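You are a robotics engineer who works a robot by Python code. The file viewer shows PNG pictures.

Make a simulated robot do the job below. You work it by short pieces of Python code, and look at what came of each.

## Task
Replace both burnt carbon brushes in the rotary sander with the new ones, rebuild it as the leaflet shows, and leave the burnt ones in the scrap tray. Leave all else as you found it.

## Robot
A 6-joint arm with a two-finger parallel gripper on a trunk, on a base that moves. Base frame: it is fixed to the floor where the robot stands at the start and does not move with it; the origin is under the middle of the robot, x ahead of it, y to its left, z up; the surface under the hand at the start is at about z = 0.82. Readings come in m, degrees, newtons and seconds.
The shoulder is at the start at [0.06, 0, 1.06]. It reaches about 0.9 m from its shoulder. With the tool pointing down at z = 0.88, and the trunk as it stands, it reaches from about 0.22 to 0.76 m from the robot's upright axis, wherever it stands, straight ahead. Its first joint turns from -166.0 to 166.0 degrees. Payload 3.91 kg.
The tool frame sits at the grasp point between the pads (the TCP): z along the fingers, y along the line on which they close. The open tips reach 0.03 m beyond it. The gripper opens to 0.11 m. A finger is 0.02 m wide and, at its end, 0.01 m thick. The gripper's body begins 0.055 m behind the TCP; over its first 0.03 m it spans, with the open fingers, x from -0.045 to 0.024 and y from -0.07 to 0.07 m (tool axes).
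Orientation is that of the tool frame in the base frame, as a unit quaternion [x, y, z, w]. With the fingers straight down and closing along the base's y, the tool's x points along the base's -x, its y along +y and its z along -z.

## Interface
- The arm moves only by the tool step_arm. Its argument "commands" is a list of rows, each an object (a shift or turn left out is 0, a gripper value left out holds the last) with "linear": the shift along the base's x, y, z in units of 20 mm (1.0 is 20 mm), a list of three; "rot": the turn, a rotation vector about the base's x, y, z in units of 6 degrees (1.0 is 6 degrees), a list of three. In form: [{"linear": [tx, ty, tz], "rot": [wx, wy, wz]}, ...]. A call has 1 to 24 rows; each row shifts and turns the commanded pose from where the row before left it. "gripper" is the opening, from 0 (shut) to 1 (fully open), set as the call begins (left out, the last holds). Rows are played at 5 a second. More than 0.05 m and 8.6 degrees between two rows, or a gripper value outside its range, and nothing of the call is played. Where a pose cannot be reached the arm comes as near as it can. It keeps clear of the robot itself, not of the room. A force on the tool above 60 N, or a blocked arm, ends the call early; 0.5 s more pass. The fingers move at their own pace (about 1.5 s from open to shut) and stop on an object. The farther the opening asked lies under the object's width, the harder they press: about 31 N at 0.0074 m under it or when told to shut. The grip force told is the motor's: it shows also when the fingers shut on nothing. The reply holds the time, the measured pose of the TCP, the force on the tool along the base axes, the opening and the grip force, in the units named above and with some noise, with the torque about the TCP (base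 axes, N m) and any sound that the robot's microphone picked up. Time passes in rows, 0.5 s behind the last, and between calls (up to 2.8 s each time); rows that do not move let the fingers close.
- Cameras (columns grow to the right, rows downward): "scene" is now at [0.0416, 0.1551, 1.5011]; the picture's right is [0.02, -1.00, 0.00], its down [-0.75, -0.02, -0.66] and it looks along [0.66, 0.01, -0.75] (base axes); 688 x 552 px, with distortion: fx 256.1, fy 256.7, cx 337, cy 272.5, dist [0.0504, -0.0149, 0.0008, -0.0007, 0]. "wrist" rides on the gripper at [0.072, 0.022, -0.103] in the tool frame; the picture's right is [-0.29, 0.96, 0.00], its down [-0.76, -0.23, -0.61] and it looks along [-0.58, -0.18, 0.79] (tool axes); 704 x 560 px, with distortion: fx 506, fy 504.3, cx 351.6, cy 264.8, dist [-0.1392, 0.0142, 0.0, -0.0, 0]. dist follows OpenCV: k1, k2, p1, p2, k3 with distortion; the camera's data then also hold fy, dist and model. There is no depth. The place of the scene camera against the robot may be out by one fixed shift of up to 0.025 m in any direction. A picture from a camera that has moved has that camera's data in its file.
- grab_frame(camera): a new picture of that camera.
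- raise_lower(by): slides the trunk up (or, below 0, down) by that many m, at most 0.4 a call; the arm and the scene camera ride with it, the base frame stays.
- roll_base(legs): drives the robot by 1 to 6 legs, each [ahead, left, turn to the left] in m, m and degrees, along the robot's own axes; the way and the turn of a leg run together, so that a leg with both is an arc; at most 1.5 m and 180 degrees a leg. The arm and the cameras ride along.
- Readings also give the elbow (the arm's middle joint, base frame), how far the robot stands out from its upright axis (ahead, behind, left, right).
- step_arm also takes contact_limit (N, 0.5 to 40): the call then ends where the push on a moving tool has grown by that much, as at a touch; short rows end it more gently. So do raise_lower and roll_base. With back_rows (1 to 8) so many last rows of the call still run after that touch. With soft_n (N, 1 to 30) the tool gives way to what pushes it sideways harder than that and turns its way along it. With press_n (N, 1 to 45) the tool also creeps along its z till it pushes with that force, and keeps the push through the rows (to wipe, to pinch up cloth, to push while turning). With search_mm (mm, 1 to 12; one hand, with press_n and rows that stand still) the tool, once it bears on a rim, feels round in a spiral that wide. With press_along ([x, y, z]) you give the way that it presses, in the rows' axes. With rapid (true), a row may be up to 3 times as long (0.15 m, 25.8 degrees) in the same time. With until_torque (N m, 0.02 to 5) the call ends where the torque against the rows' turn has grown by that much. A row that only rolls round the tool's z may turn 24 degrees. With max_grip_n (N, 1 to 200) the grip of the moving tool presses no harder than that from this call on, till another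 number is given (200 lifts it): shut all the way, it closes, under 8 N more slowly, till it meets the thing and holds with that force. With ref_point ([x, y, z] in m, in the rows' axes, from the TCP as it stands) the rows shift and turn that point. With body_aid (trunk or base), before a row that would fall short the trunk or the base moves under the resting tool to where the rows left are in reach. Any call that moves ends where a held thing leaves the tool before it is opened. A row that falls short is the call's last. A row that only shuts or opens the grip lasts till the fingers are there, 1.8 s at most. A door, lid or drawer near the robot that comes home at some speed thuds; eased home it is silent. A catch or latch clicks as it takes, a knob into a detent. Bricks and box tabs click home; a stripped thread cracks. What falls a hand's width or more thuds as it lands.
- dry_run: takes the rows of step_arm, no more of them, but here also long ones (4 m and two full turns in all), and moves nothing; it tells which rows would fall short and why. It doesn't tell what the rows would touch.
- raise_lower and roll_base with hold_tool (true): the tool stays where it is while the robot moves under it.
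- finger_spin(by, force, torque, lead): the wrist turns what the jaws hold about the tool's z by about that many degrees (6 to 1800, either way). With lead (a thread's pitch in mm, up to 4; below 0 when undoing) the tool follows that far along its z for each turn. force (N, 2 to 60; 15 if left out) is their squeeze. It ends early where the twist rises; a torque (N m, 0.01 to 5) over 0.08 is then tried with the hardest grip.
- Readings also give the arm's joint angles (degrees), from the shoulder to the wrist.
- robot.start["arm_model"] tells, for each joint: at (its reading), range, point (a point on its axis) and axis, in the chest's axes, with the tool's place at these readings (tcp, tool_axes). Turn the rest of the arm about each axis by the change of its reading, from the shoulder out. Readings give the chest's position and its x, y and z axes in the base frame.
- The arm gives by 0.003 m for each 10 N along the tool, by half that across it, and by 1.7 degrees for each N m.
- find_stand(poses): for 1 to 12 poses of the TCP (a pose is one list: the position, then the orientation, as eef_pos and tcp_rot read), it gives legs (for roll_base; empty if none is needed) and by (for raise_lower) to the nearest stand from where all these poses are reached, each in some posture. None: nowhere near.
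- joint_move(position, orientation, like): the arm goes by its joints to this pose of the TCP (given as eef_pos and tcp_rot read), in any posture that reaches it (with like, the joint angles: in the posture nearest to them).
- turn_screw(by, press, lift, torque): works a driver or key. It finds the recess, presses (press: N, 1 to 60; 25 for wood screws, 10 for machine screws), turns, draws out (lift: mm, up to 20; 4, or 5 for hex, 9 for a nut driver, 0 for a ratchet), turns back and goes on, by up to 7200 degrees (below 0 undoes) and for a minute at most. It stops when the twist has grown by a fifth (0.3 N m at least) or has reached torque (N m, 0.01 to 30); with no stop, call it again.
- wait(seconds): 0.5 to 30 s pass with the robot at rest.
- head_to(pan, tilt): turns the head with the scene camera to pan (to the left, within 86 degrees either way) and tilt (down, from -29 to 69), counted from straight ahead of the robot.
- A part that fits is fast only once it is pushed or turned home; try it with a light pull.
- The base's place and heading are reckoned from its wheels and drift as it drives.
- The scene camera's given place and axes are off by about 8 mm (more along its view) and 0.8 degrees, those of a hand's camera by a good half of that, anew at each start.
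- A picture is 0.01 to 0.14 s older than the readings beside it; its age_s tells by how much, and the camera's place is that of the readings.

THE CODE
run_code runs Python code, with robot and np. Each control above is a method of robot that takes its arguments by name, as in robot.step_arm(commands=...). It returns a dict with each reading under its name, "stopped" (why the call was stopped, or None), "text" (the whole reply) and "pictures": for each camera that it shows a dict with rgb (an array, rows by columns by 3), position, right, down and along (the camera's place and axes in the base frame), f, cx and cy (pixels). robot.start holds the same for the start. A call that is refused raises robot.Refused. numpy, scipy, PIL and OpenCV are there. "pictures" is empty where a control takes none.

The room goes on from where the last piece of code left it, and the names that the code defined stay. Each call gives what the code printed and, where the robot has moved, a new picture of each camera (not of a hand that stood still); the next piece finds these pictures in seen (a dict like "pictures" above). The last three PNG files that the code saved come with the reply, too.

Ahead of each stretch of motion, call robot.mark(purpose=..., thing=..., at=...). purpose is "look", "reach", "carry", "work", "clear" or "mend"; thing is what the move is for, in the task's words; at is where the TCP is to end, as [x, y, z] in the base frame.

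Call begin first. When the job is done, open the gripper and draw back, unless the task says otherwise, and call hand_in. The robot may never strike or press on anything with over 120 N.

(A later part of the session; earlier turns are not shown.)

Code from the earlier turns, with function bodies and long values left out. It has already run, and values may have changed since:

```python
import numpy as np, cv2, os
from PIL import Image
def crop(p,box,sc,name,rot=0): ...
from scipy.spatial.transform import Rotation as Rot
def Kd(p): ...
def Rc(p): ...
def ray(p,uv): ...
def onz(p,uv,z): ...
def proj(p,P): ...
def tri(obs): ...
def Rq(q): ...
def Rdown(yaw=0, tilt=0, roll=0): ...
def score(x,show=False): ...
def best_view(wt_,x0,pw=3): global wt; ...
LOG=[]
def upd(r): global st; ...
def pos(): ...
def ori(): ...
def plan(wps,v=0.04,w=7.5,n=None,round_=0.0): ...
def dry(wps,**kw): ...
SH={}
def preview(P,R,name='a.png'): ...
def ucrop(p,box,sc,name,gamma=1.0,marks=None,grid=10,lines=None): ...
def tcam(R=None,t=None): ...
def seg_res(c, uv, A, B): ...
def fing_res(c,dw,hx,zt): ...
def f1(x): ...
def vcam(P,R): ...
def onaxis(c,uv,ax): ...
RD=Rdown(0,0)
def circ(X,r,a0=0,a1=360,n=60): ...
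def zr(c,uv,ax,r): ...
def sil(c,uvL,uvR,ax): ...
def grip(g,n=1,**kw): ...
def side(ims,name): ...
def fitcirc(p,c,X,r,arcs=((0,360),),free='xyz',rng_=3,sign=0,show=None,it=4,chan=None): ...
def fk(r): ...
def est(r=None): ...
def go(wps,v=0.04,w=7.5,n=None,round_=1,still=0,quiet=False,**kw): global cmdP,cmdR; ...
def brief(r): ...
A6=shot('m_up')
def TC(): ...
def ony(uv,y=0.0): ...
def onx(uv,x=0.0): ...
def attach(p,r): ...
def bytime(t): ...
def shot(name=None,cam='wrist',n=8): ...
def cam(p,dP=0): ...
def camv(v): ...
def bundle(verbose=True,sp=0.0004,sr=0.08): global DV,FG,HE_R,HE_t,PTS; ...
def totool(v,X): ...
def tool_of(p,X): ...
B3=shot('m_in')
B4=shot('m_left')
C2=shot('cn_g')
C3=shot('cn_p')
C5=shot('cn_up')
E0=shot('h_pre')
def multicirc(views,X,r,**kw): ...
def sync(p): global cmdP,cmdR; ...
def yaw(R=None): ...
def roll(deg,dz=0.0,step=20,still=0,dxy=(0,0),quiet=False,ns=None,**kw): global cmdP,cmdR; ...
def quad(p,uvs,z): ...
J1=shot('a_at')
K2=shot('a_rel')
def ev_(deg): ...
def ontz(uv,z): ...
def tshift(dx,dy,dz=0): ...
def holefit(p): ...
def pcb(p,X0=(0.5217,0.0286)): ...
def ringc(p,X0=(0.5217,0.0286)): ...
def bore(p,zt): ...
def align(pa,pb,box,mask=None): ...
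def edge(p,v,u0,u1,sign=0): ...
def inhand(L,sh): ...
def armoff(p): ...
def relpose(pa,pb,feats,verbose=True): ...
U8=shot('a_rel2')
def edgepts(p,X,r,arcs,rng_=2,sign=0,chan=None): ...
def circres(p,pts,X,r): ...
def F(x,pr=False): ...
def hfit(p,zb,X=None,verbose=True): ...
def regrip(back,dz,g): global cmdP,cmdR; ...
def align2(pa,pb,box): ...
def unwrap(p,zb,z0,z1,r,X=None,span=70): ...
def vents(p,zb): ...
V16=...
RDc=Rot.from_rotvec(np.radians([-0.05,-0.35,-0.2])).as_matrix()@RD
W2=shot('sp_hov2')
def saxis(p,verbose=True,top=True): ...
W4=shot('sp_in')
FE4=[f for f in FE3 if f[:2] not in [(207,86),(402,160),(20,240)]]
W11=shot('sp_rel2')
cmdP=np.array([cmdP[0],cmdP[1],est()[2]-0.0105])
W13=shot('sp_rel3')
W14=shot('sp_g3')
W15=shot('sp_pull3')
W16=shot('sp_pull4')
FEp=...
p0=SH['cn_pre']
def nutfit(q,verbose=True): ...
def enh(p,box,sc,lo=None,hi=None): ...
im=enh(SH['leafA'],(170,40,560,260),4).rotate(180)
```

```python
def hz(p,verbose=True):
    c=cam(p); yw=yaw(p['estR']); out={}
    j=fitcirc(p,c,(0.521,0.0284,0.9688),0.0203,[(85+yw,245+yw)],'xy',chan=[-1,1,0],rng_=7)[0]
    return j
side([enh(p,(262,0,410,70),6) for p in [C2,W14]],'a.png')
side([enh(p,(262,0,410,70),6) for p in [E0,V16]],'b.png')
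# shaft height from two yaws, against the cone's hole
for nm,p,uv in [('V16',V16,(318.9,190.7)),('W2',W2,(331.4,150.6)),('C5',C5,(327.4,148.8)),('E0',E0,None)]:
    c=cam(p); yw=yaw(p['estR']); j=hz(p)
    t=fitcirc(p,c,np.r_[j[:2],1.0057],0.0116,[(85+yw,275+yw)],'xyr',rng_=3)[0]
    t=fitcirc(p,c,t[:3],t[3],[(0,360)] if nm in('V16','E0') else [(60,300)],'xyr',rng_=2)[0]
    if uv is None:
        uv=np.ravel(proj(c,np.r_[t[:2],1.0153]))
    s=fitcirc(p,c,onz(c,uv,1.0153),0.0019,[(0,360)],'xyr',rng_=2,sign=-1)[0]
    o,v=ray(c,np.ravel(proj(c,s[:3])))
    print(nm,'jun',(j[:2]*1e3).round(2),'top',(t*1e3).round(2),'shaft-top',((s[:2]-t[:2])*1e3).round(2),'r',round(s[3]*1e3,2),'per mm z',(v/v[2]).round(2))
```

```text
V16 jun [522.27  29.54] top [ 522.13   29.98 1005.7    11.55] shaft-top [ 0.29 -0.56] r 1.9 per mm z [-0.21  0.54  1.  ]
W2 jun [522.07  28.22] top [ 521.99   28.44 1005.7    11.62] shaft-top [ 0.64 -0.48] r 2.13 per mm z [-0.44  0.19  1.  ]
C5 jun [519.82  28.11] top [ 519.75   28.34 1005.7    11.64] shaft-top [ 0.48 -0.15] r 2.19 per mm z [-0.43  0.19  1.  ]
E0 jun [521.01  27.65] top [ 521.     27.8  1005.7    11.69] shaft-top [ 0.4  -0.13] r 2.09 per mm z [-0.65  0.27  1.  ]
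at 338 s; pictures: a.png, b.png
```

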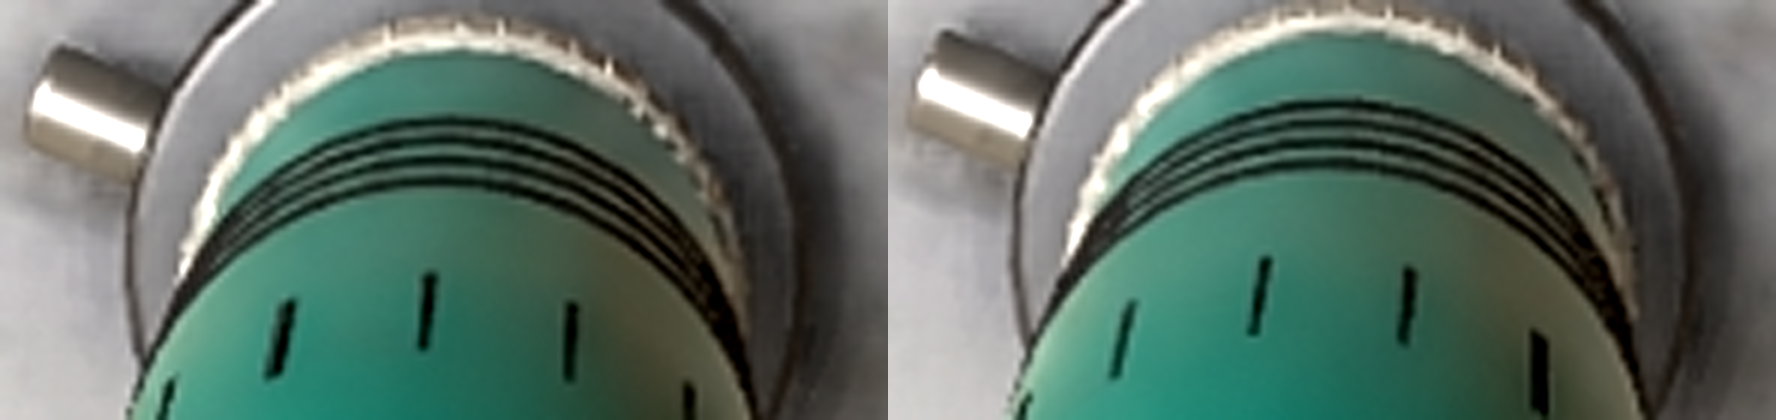

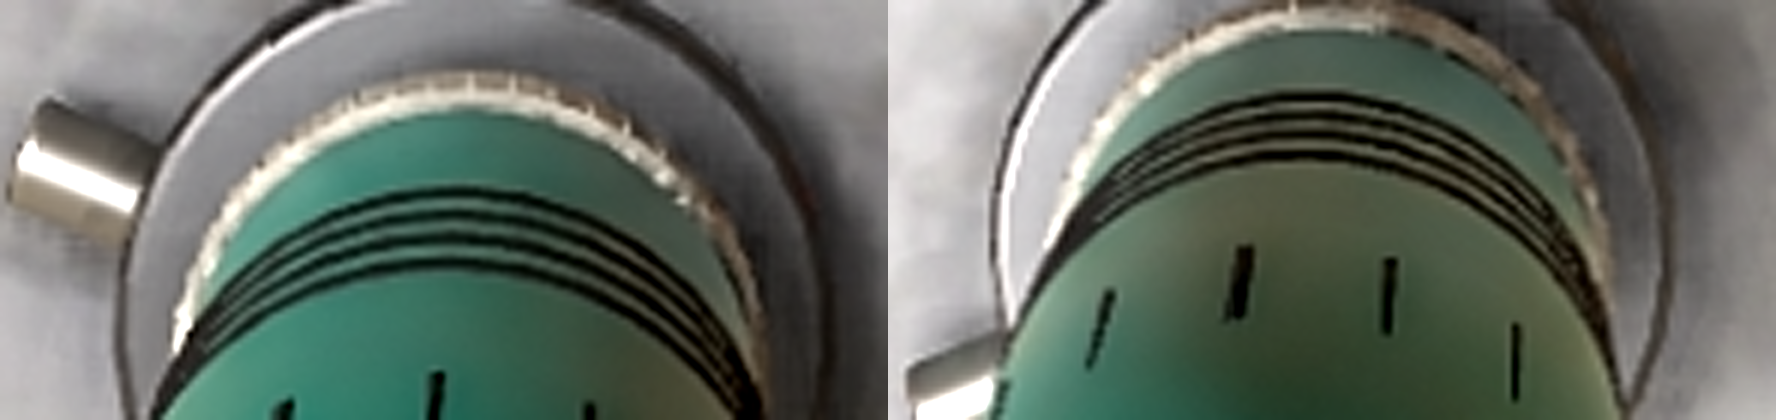

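```python
robot.mark(purpose='mend',thing='spindle: lift clear and press home again',at=[0.5215,0.0283,1.076])
r=go([((0.5215,0.0283,1.077),RDc)],v=0.012,still=1)
W17=shot('sp_hov5'); print(W17['estP'],np.degrees(Rot.from_matrix(W17['estR']@RD.T).as_rotvec()).round(2))
def conefit(p,arcs=[(60,300)]):
    c=cam(p); j=hz(p); t=fitcirc(p,c,np.r_[j[:2],1.0057],0.01162,[(110,230)],'xy',rng_=3)[0]
    return fitcirc(p,c,t[:3],0.01162,arcs,'xy',rng_=2)[0][:2],j[:2]
t,j=conefit(W17); print('cone',t*1e3,j*1e3)
c=cam(W17); s=fitcirc(W17,c,np.r_[t+[0.0004,-0.0002],1.0153],0.0021,[(0,360)],'xy',rng_=4,sign=-1); print('shaft',s, (s[0][:2]-t)*1e3)
# spindle in the hand, from the picture at the grip (known height)
p=W14; c=cam(p); t14,j14=conefit(p,[(110,230)])
h=fitcirc(p,c,np.r_[t14,1.0365],0.0029,[(0,360)],'xy',rng_=4,sign=1); h=fitcirc(p,c,h[0][:3],0.0029,[(0,360)],'xyr',rng_=2,sign=1)
f=fitcirc(p,c,np.r_[t14,1.0064],0.007,[(125,250)],'xy',rng_=4)
print('W14 hole',h,(h[0][:2]-t14)*1e3,(tool_of(p,h[0])*1e3).round(2)); TH=tool_of(p,h[0])
p=W17; f=fitcirc(p,cam(p),p['estP']+p['estR']@(TH+[0,0,0.0301]),0.007,[(120,265)],'xyr',rng_=4); print('foot',f,(tool_of(p,f[0])*1e3).round(2))
side([ucrop(p,(290,110,370,270),7,None,0.55,grid=10) for p in [C5,W17]],'a.png')
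```

```text
t=339.0 F=[0.2, -0.9, -1.2] T=[-0.03, -0.02, 0.02] w=0.0161 g=31.2 chest=1.0595  
   cmd [0.5215 0.0283 1.077 ] est-cmd mm [ 1.1 -0.2  0.4] deg [-0.18  0.24 -0.03]
[0.5225 0.0283 1.0774] [-0.16 -0.09 -0.32]
cone [521.8039  28.1973] [521.8593  28.0398]
shaft (array([0.5229, 0.0282, 1.0153, 0.0021]), 0.2971326766717748, 79) [ 1.0688 -0.0016]
W14 hole (array([0.5218, 0.0292, 1.0365, 0.0029]), 0.20164793620480176, 75) [0.6183 0.9407] [0.38 0.63 9.99]
foot (array([0.5227, 0.0285, 1.0373, 0.007 ]), 0.09743805976825706, 32) [-0.2   0.37 40.09]
at 339 s; pictures: scene, wrist, a.png
```

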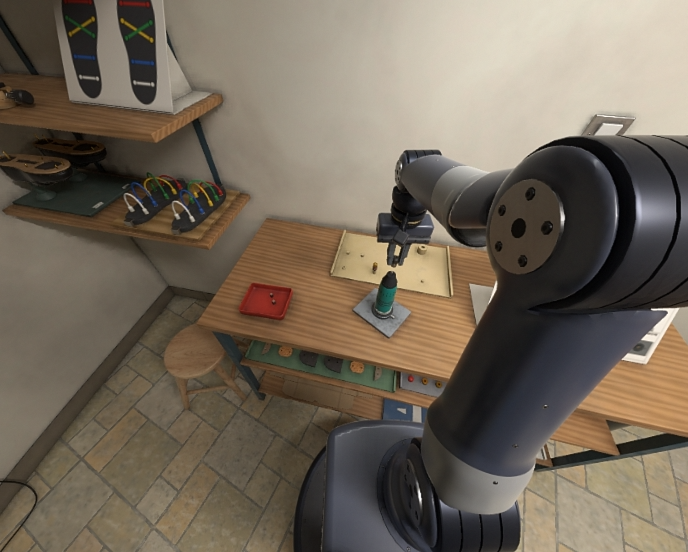

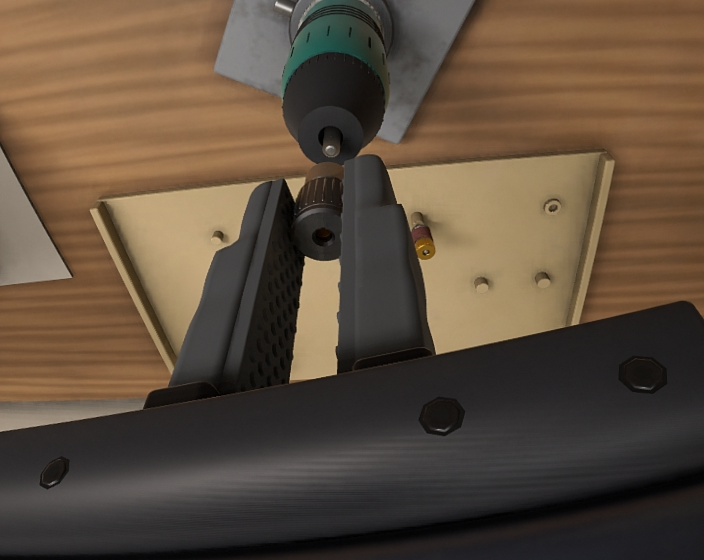

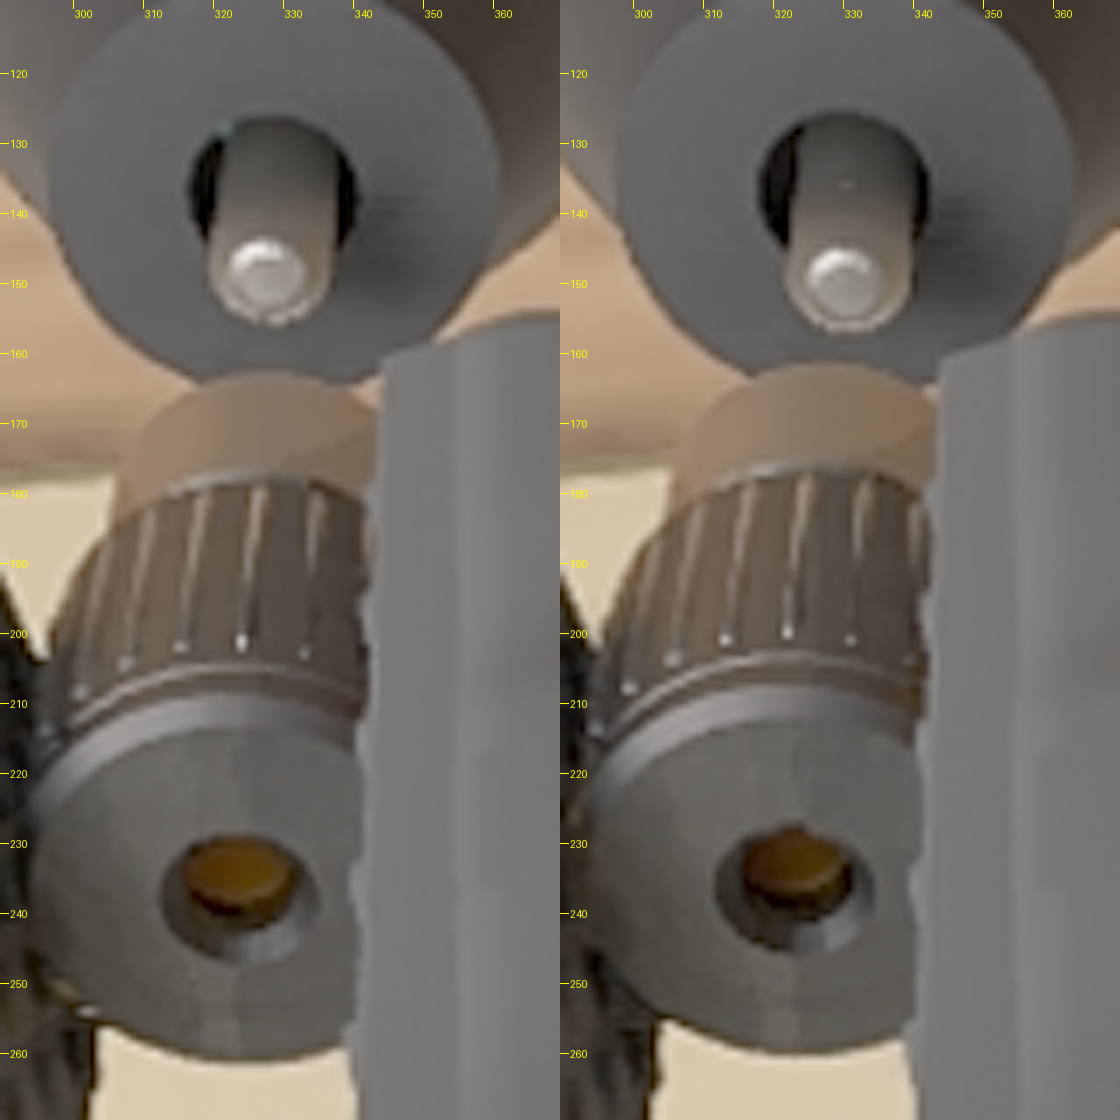

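```python
r=go([((0.5214,0.0281,1.0565),RDc)],v=0.007,still=1,contact_limit=3)
W18=shot('sp_hov6'); print(W18['estP'],np.degrees(Rot.from_matrix(W18['estR']@RD.T).as_rotvec()).round(2))
t,j=conefit(W18,[(100,240)]); TF=np.array([-0.0002,0.00037,0.04009])
ft=W18['estP']+W18['estR']@TF; print('cone',t*1e3,'foot-cone',(ft[:2]-t)*1e3,'want (1.05,0)')
ucrop(W18,(290,120,370,200),10,'a.png',0.45,grid=10);
```

```text
t=340.5 F=[0.1, 0.4, -0.7] T=[-0.01, 0.03, 0.02] w=0.0161 g=31.7 chest=1.0595  
   cmd [0.5214 0.0281 1.0565] est-cmd mm [0.3 0.7 0.9] deg [-0.18  0.24 -0.03]
[0.5216 0.0287 1.0572] [-0.17 -0.09 -0.28]
cone [520.9857  28.4592] foot-cone [0.8592 0.5053] want (1.05,0)
at 340 s; pictures: scene, wrist, a.png
```

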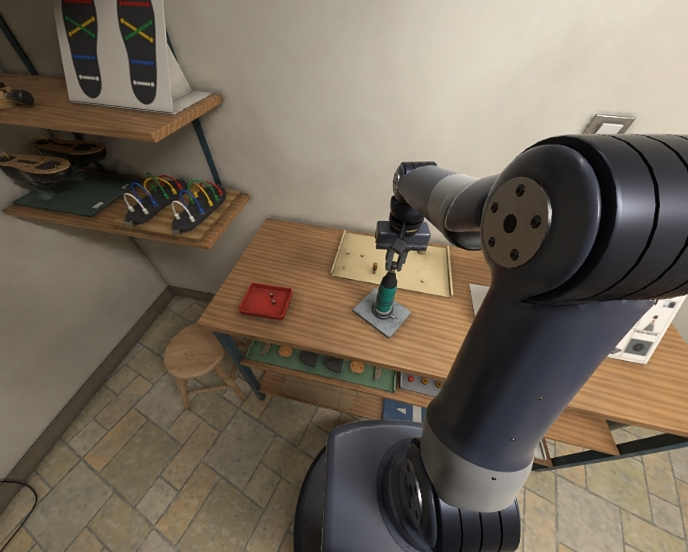

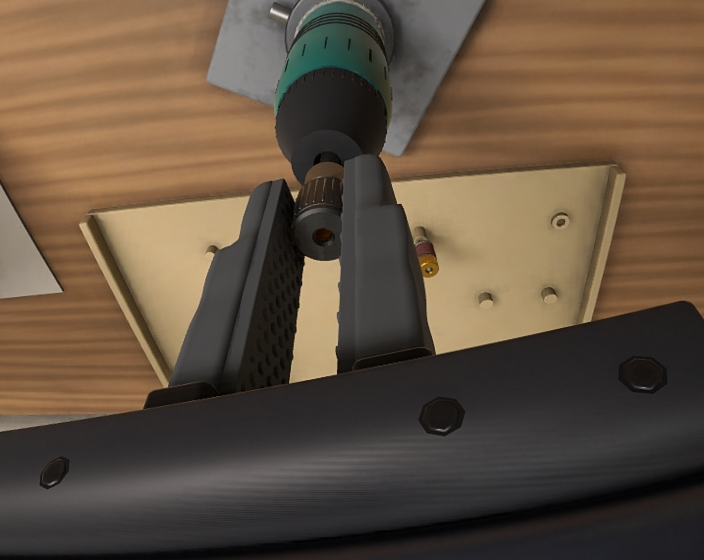

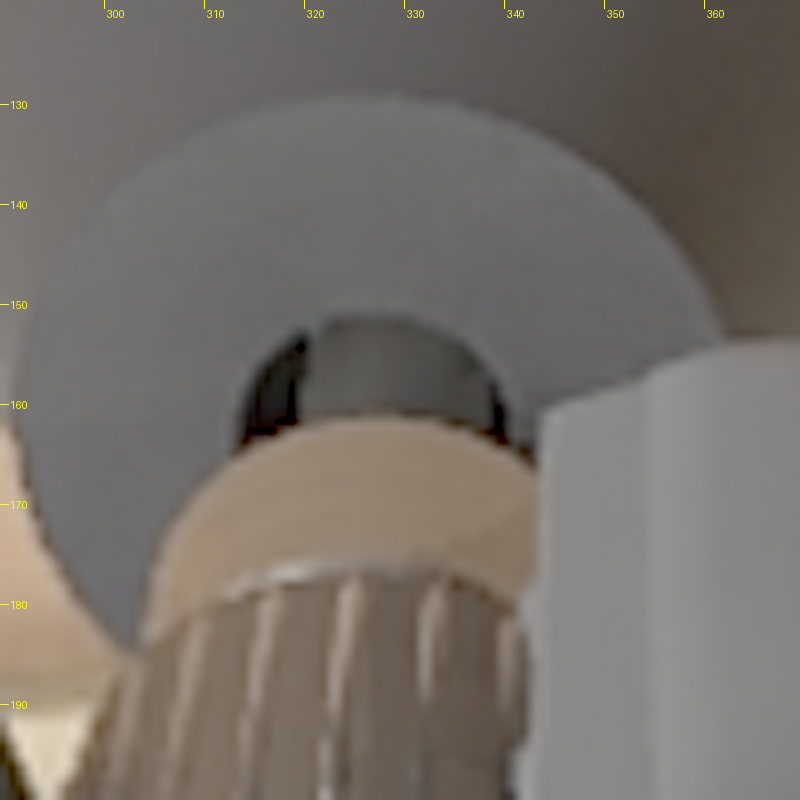

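```python
robot.mark(purpose='work',thing='spindle with collet and collet nut',at=[0.5215,0.028,1.046])
r=go([((0.5213,0.0277,1.055),RDc),((0.5211,0.0277,1.0435),RDc)],v=0.0015,round_=0,still=1,contact_limit=2.5)
W19=shot('sp_in2'); print(W19['estP'],np.degrees(Rot.from_matrix(W19['estR']@RD.T).as_rotvec()).round(2))
t,j=conefit(W19,[(110,230)])
ft=W19['estP']+W19['estR']@TF; print('cone',t*1e3,'foot-cone',(ft[:2]-t)*1e3,ft[2])
for nm,box in dict(hole=(308,222,338,258),jun=(290,72,375,104)).items(): print(nm,align(W14,W19,box))
```

```text
t=342.8 F=[0.3, 0.1, 0.5] T=[0.02, -0.01, 0.0] w=0.0161 g=30.8 chest=1.0595  STOP: stopped in row 9: the force on the tool changed by as much as was asked; the commanded pose now lies on the row's line, as far along as the tool got
   cmd [0.5212 0.0277 1.0483] est-cmd mm [ 0.8  0.3 -0. ] deg [-0.18  0.24 -0.03]
[0.5216 0.0279 1.048 ] [-0.2  -0.06 -0.31]
cone [521.2211  28.3083] foot-cone [ 0.6179 -0.2017] 1.00794598848546
hole (array([0.02, 0.02]), np.float64(1.0))
jun (array([ 2.75, -0.38]), np.float64(0.97))
at 343 s; pictures: scene, wrist
```

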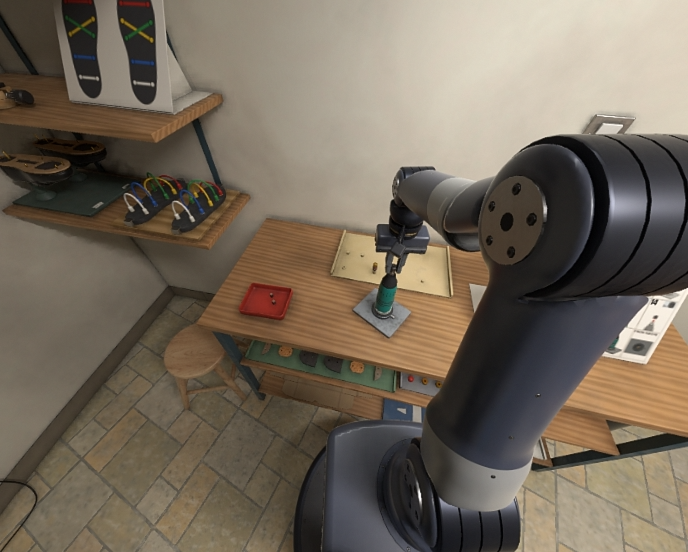

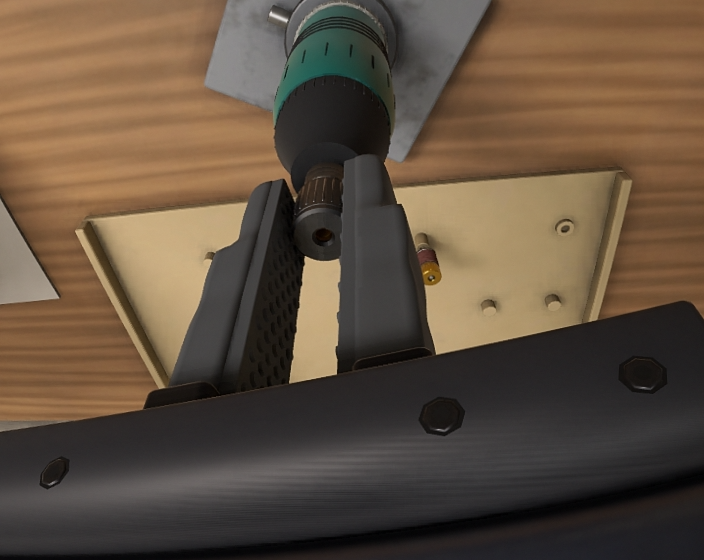

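```python
for p in [W14,W19,W4]:
    P,R=relpose(C2,p,FE4,verbose=False); print(P.round(4),p['estP'].round(4))
side([ucrop(p,(280,130,370,200),7,None,0.45,grid=10) for p in [C2,W14,W19]],'a.png')
```

```text
corr [-0.3  -0.54  0.67  0.17  0.09  0.08] sd [0.28 0.32 0.22 0.04 0.07 0.03] rms 0.21540829995589714
[0.5219 0.0281 1.0472] [0.5222 0.0286 1.0465]
corr [-0.17  0.04  0.41  0.01  0.08  0.09] sd [0.28 0.32 0.22 0.05 0.07 0.03] rms 0.08674255011696329
[0.5214 0.0279 1.0484] [0.5216 0.0279 1.048 ]
corr [-0.91  0.14 -0.23 -0.06  0.11  0.07] sd [0.28 0.32 0.22 0.05 0.07 0.03] rms 0.04866637291149025
[0.5211 0.0279 1.0491] [0.5221 0.0278 1.0493]
at 343 s; pictures: a.png
```

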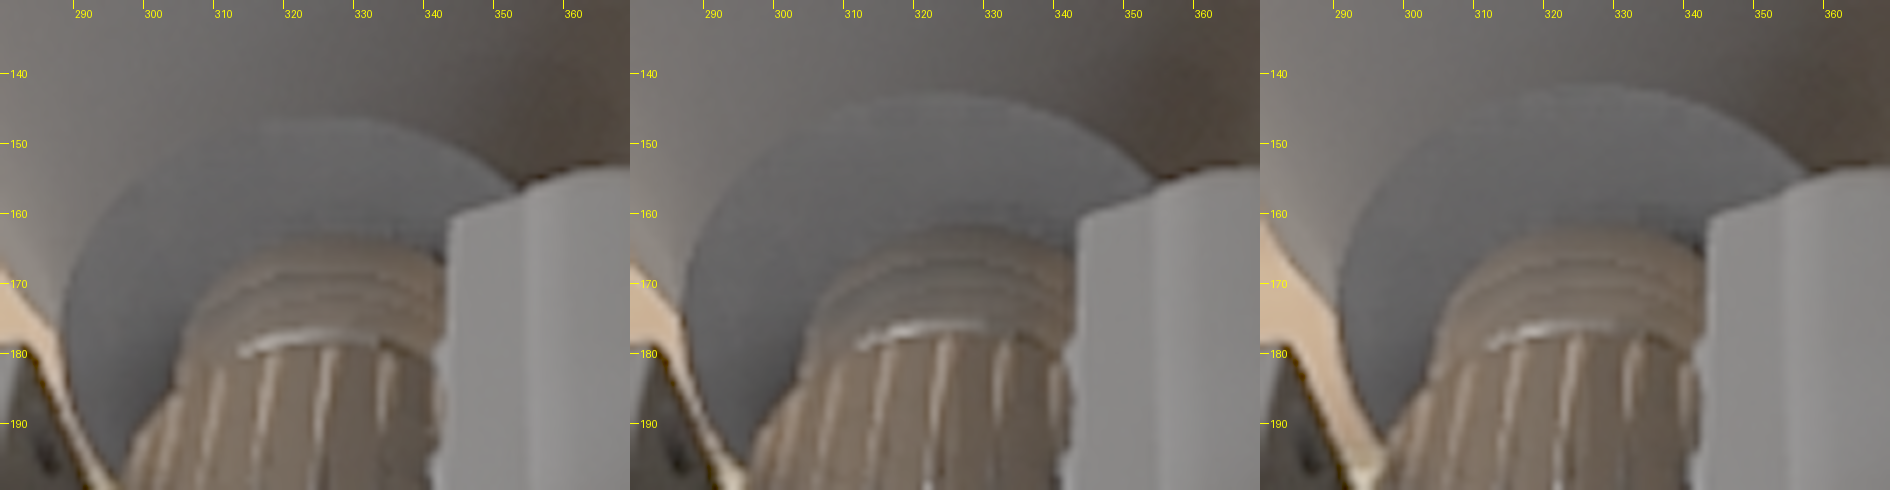

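```python
r=go([((0.5208,0.0277,1.0400),RDc)],n=5,still=3)
W20=shot('sp_press4'); print(W20['estP'])
P,R=relpose(C2,W20,FE4,verbose=False); print(P.round(4))
for nm,box in dict(hole=(308,222,338,258),jun=(290,72,375,104)).items(): print(nm,align(W19,W20,box))
t,j=conefit(W20,[(110,230)])
ft=W20['estP']+W20['estR']@TF; print('foot-cone',(ft[:2]-t)*1e3)
side([ucrop(p,(280,130,370,200),7,None,0.45,grid=10) for p in [C2,W19,W20]],'a.png')
```

```text
t=344.5 F=[-0.7, 0.0, 13.4] T=[-0.01, -0.02, 0.01] w=0.0161 g=30.8 chest=1.0596 {'mean force': [-0.14, -0.33, 15.08]} 
   cmd [0.5208 0.0277 1.04  ] est-cmd mm [0.8 0.  6.4] deg [-0.18 -0.11 -0.03]
[0.5218 0.0277 1.0463]
corr [-0.48 -0.5   0.29  0.06  0.08  0.09] sd [0.27 0.32 0.22 0.04 0.07 0.03] rms 0.15187810613104388
[0.5213 0.0272 1.0466]
hole (array([0.01, 0.03]), np.float64(1.0))
jun (array([-0.14, -0.21]), np.float64(0.98))
foot-cone [ 0.922 -0.41 ]
at 345 s; pictures: scene, wrist, a.png
```

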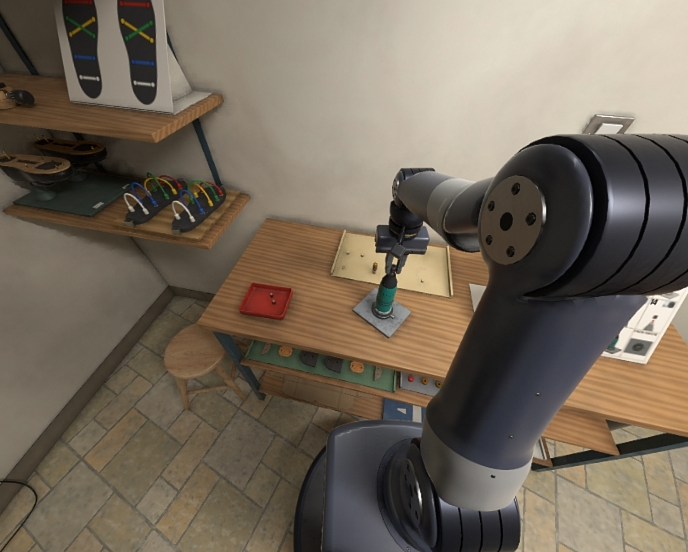

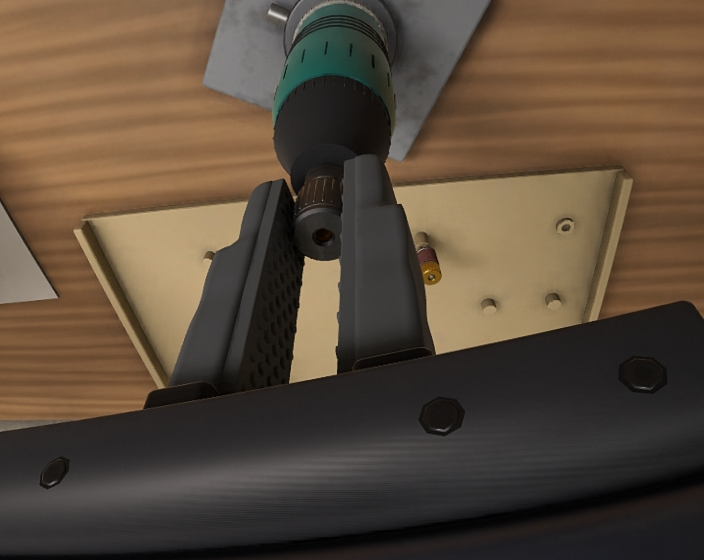

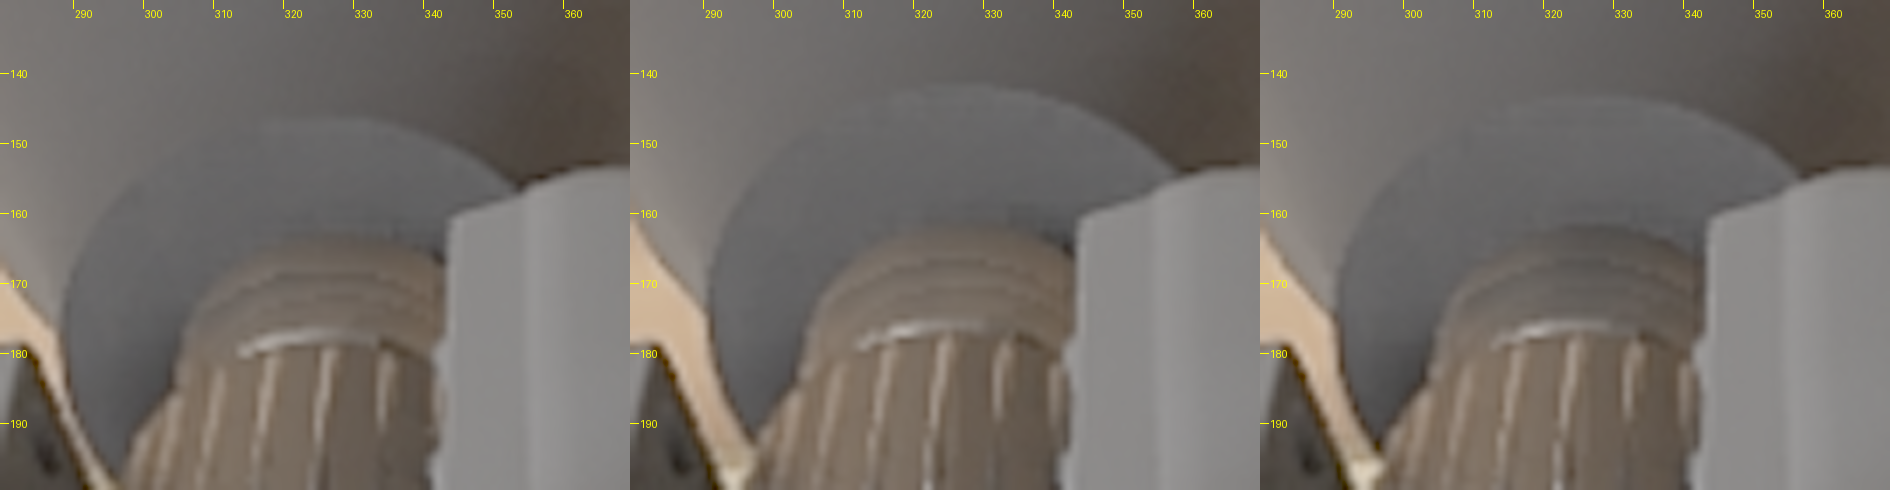

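```python
r=go([((0.5210,0.0277,1.0500),RDc)],n=4,still=4)
W21=shot('sp_pull5'); print(W21['estP'])
P,R=relpose(C2,W21,FE4,verbose=False); print(P.round(4))
for nm,box in dict(hole=(308,222,338,258),jun=(290,72,375,104)).items(): print(nm,align(W20,W21,box))
```

```text
t=346.2 F=[0.0, -0.5, 0.3] T=[0.02, 0.03, -0.01] w=0.0161 g=30.8 chest=1.0592 {'mean force': [-0.03, 0.04, -0.55]} 
   cmd [0.521  0.0277 1.05  ] est-cmd mm [ 0.   0.7 -0.2] deg [-0.18  0.35 -0.14]
[0.5215 0.0285 1.0498]
corr [ 0.11 -0.49  0.41 -0.01  0.09  0.07] sd [0.28 0.32 0.22 0.05 0.07 0.03] rms 0.09028840888262724
[0.5216 0.028  1.0502]
hole (array([-0.03, -0.  ]), np.float64(1.0))
jun (array([ 0.87, -1.45]), np.float64(0.95))
at 346 s; pictures: scene, wrist
```

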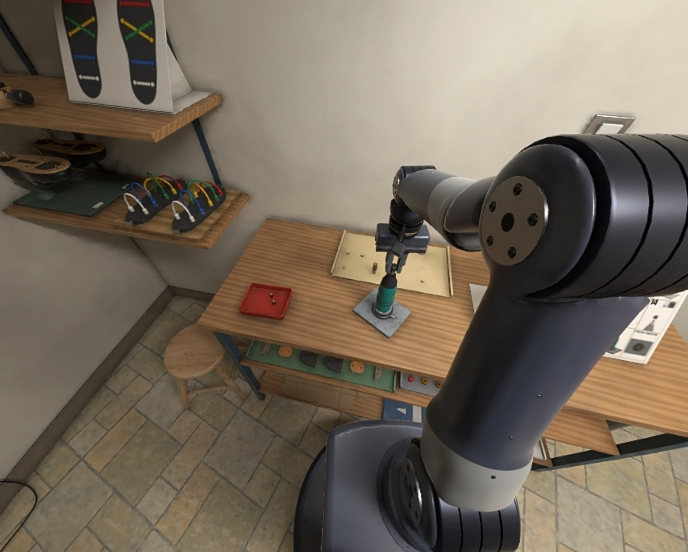

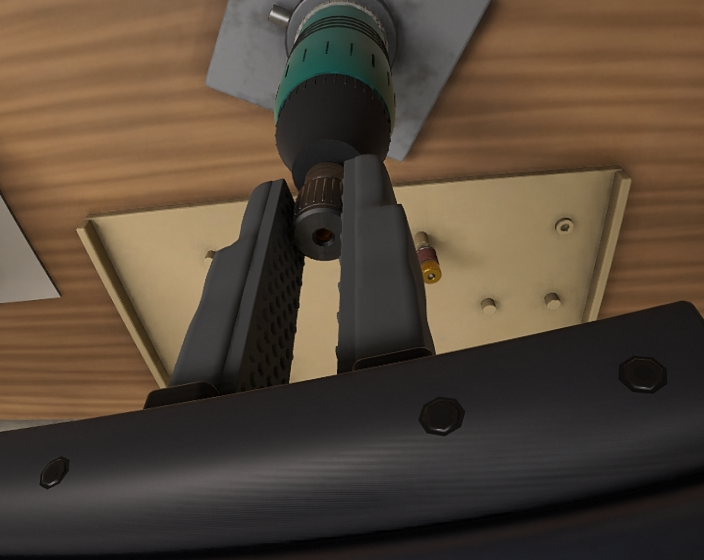

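```python
r=go([((0.5208,0.0279,1.0445),RDc)],n=2,still=0)
robot.mark(purpose='clear',thing='spindle with collet and collet nut',at=[0.521,0.028,1.075])
r=grip(0.26)
r=go([((0.5210,0.0281,1.075),RDc)],v=0.02,quiet=True)
W22=shot('sp_left2')
robot.mark(purpose='reach',thing='mandrel with its sanding drum',at=[0.679,0.040,0.879])
r=go([((0.58,0.033,1.07),RDc),((0.665,0.039,0.99),RDc),((0.679,0.040,0.925),RDc)],v=0.04,still=2)
X0=shot('m_pre2'); print(X0['estP'],np.degrees(Rot.from_matrix(X0['estR']@RD.T).as_rotvec()).round(2))
side([ucrop(p,(280,90,380,210),7,None,0.6,grid=10) for p in [B4,X0]],'a.png')
side([ucrop(p,(280,130,380,290),5,None,0.6,grid=10) for p in [SH['m_hov2'],B3,A6]],'b.png')
```

```text
t=346.9 F=[-0.5, -0.2, 5.5] T=[0.0, -0.03, 0.03] w=0.0161 g=31.3 chest=1.0594  
   cmd [0.5208 0.0279 1.0445] est-cmd mm [0.1 0.1 1.7] deg [-0.18  0.12 -0.03]
t=348.1 F=[-0.5, -0.2, 0.4] T=[-0.01, -0.03, 0.03] w=0.0288 g=0.1 chest=1.0592 {'mean force': [0.18, -0.23, 0.44]} 
t=351.0 F=[-0.1, -0.5, 0.1] T=[0.0, 0.02, 0.03] w=0.0288 g=0.0 chest=1.06 {'mean force': [-0.02, -0.06, -0.87]} 
   cmd [0.679 0.04  0.925] est-cmd mm [ 0.2  0.2 -0.5] deg [-0.18  0.35 -0.14]
[0.6793 0.0403 0.9243] [-0.2   0.01 -0.32]
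at 351 s; pictures: scene, wrist, a.png, b.png
```

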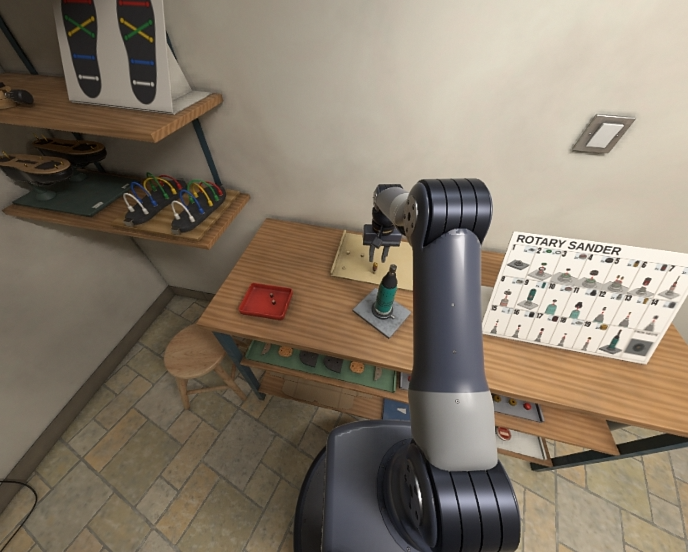

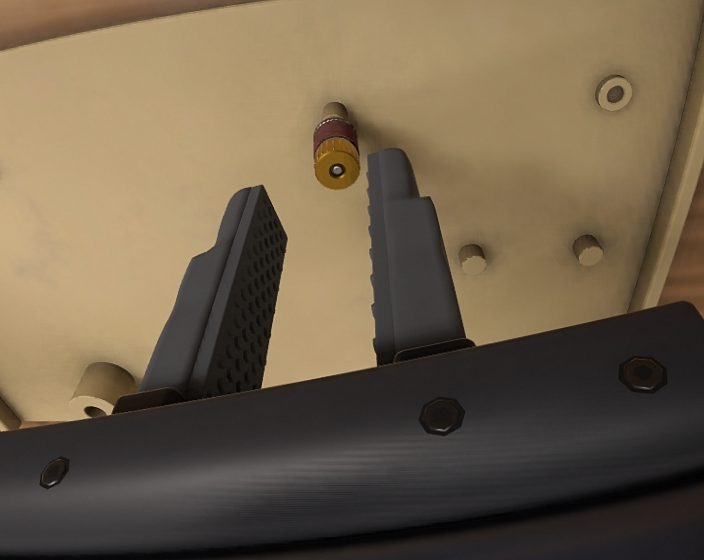

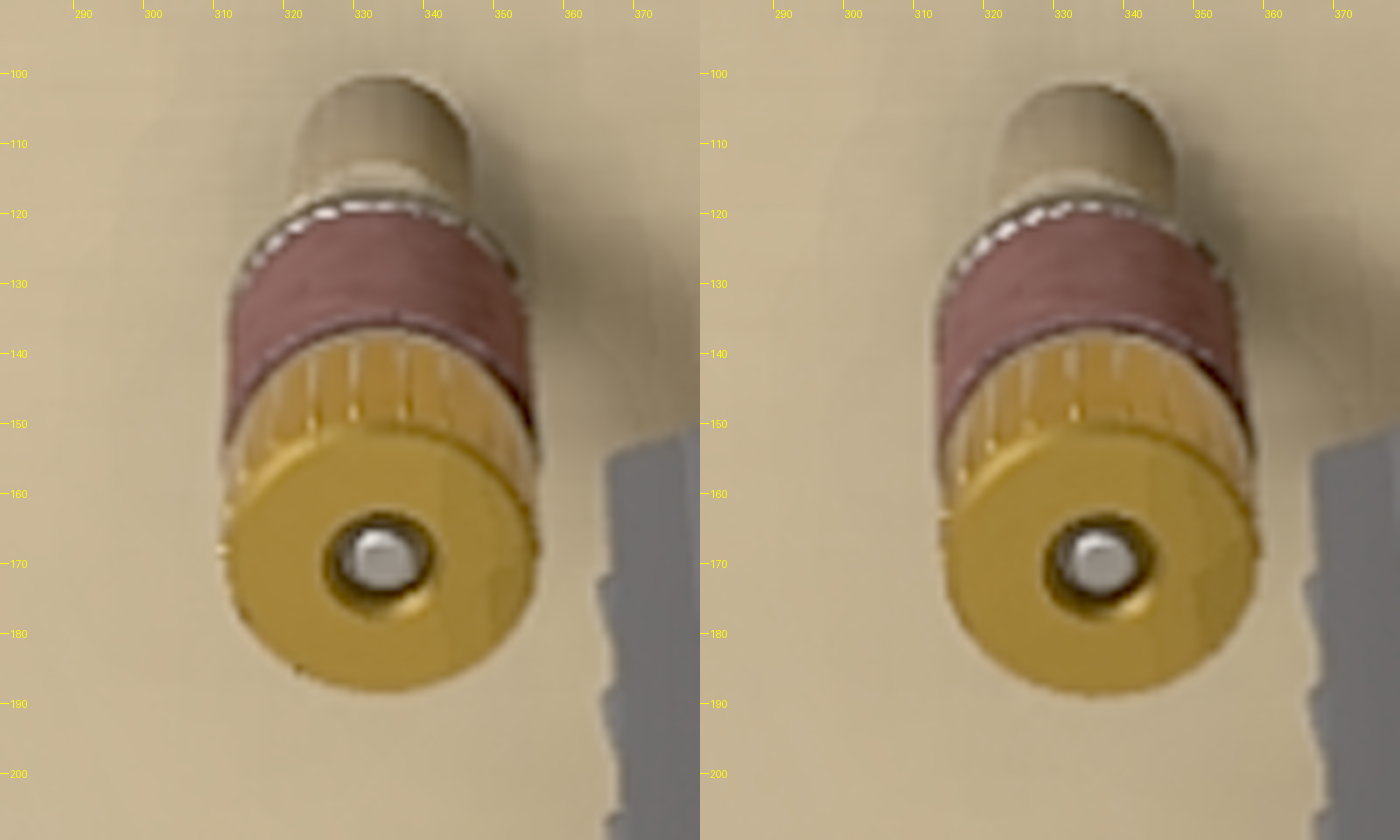

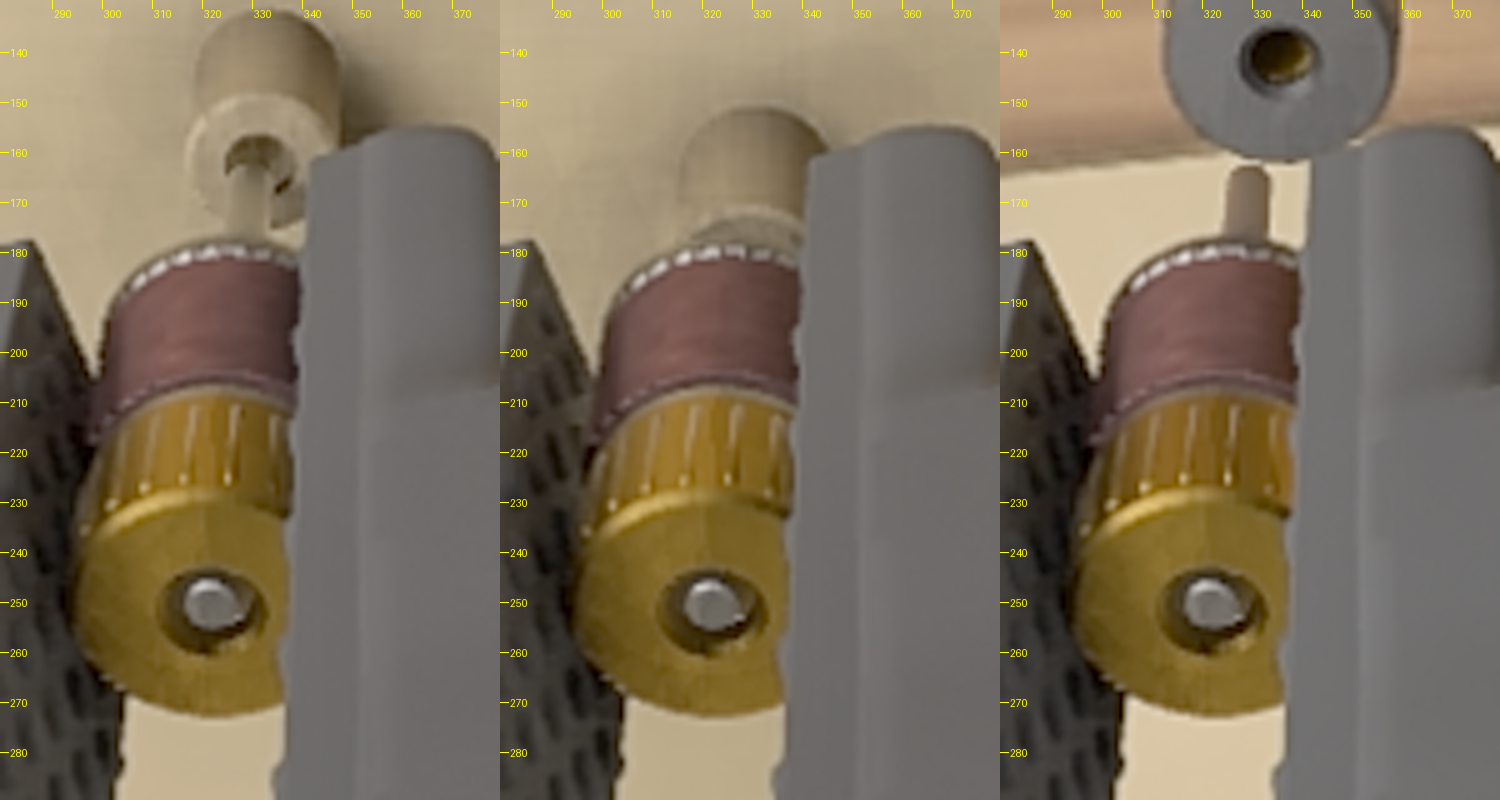

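```python
c=cam(X0); f=fitcirc(X0,c,onz(c,(336.3,170),0.8755),0.0069,[(220,400)],'xyr',rng_=3,sign=1); print('top',f, onz(c,(336.5,169.5),0.8745).round(4))
f2=fitcirc(X0,c,(0.6799,0.0403,0.829),0.005,[(110,230)],'xyr',rng_=4,sign=1); print('socket foot',f2)
c=cam(B4); print('B4',fitcirc(B4,c,onz(c,(333.5,169.5),0.8755),0.0069,[(220,400)],'xyr',rng_=3,sign=1),fitcirc(B4,c,(0.6799,0.0403,0.829),0.005,[(110,230)],'xyr',rng_=4,sign=1))
r=go([((0.6792,0.0400,0.8802),RDc)],v=0.016,still=0)
r=grip(0.0)
X1=shot('m_g2'); print(X1['estP'])
for nm,box in dict(pin=(308,238,336,264),nut=(300,205,335,240),flange=(302,172,338,195)).items(): print(nm,align(B3,X1,box))
side([ucrop(p,(280,130,380,290),6,None,0.6,grid=10) for p in [B3,X1]],'a.png')
```

```text
top (array([0.6804, 0.0426, 0.8755, 0.0072]), 0.09323032208589797, 43) [0.681  0.0425 0.8745]
socket foot (array([0.6792, 0.0407, 0.829 , 0.005 ]), 0.09154004294785073, 30)
B4 (array([0.6806, 0.041 , 0.8755, 0.0071]), 0.09902693287444884, 43) (array([0.679 , 0.04  , 0.829 , 0.0049]), 0.09747978496434692, 30)
t=352.2 F=[-0.1, 0.0, 0.2] T=[0.0, -0.02, -0.01] w=0.0288 g=0.1 chest=1.06  
   cmd [0.6792 0.04   0.8802] est-cmd mm [ 0.3  0.2 -1.7] deg [-0.18  0.35 -0.14]
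t=353.0 F=[-0.6, 0.2, -0.3] T=[0.01, 0.03, 0.05] w=0.0146 g=31.3 chest=1.06 {'mean force': [-0.22, -0.06, -0.14]} 
[0.679  0.0399 0.8783]
pin (array([0.34, 8.1 ]), np.float64(0.96))
nut (array([0.24, 8.38]), np.float64(0.83))
flange (array([-1.  ,  4.59]), np.float64(0.8))
at 353 s; pictures: scene, wrist, a.png
```

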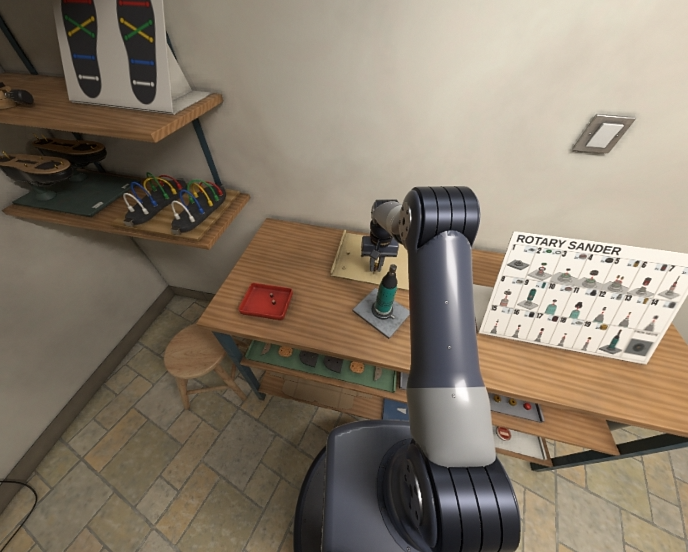

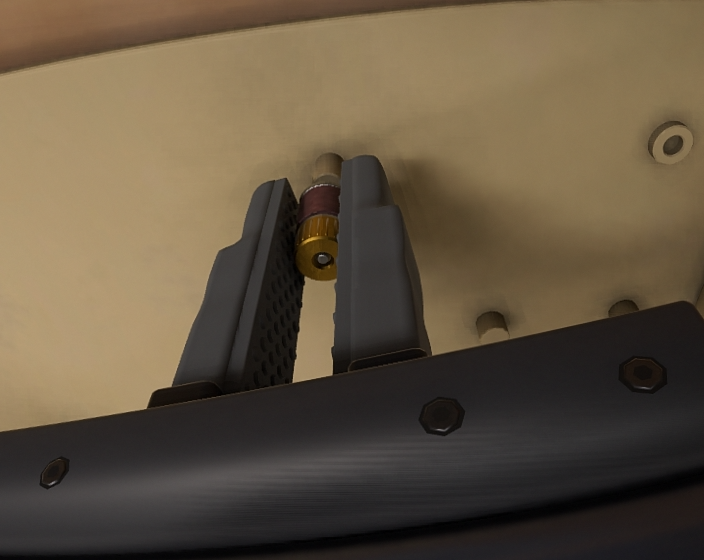

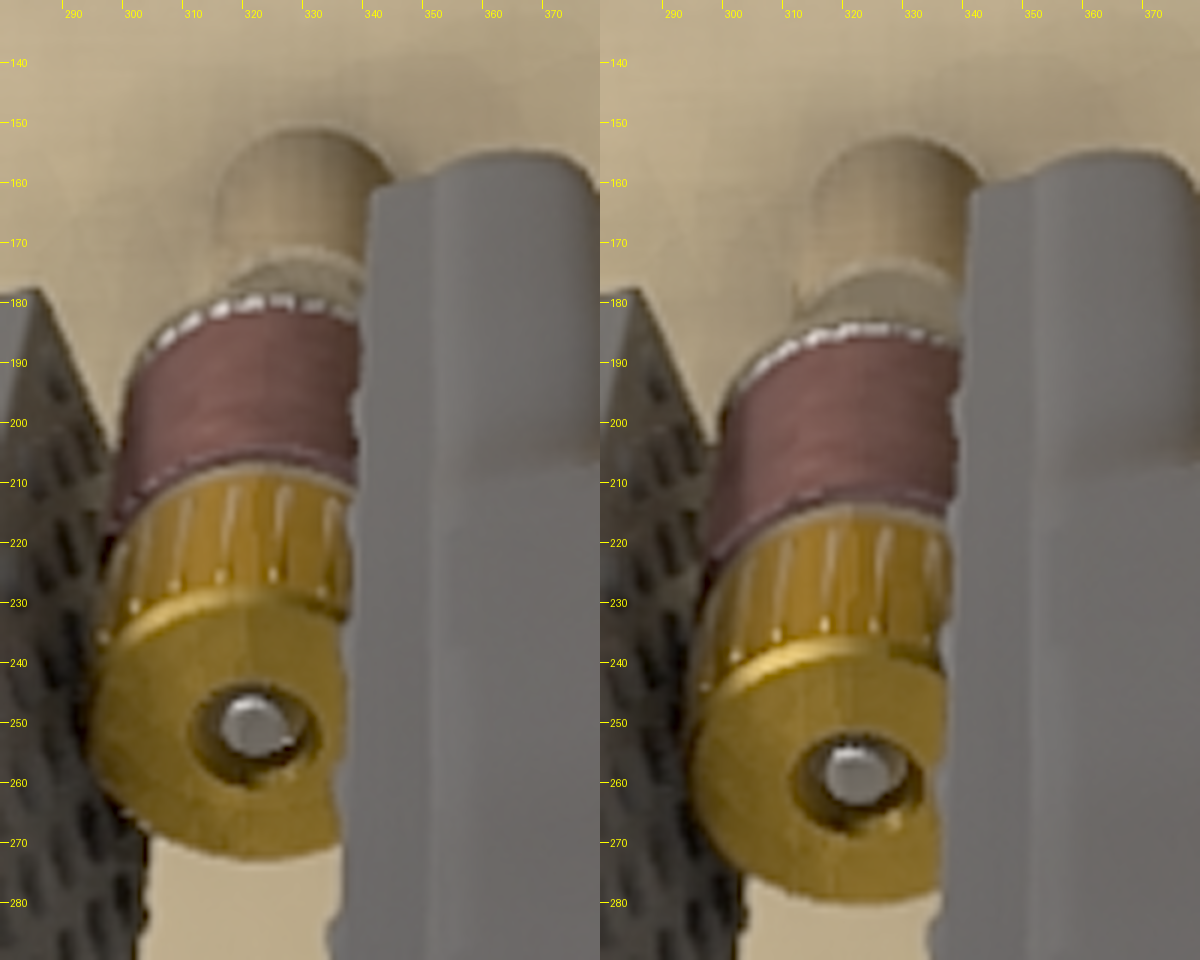

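```python
robot.mark(purpose='carry',thing='mandrel with its sanding drum',at=[0.521,0.028,1.072])
r=go([((0.6792,0.0400,0.90),RDc)],v=0.01,quiet=True)
r=go([((0.675,0.040,0.94),RDc),((0.65,0.038,1.04),RDc),((0.58,0.032,1.11),RDc),((0.5212,0.0281,1.104),RDc)],v=0.04,still=2)
X2=shot('m_hov3'); print(X2['estP'],np.degrees(Rot.from_matrix(X2['estR']@RD.T).as_rotvec()).round(2))
for nm,box in dict(pin=(308,246,336,272),flange=(302,177,338,200)).items(): print(nm,align(X1,X2,box))
side([ucrop(p,(290,90,370,290),6,None,0.6,grid=10) for p in [A6,X2]],'a.png')
```

```text
t=356.2 F=[0.1, 0.6, -0.5] T=[0.02, -0.02, -0.01] w=0.0146 g=31.1 chest=1.06 {'mean force': [-0.61, -0.5, -0.03]} 
   cmd [0.5212 0.0281 1.104 ] est-cmd mm [ 0.1  0.  -0.9] deg [-0.29  0.47 -0.14]
[0.5216 0.0281 1.1027] [-0.26  0.09 -0.31]
pin (array([0.11, 0.07]), np.float64(0.99))
flange (array([0.08, 0.16]), np.float64(0.42))
at 356 s; pictures: scene, wrist, a.png
```

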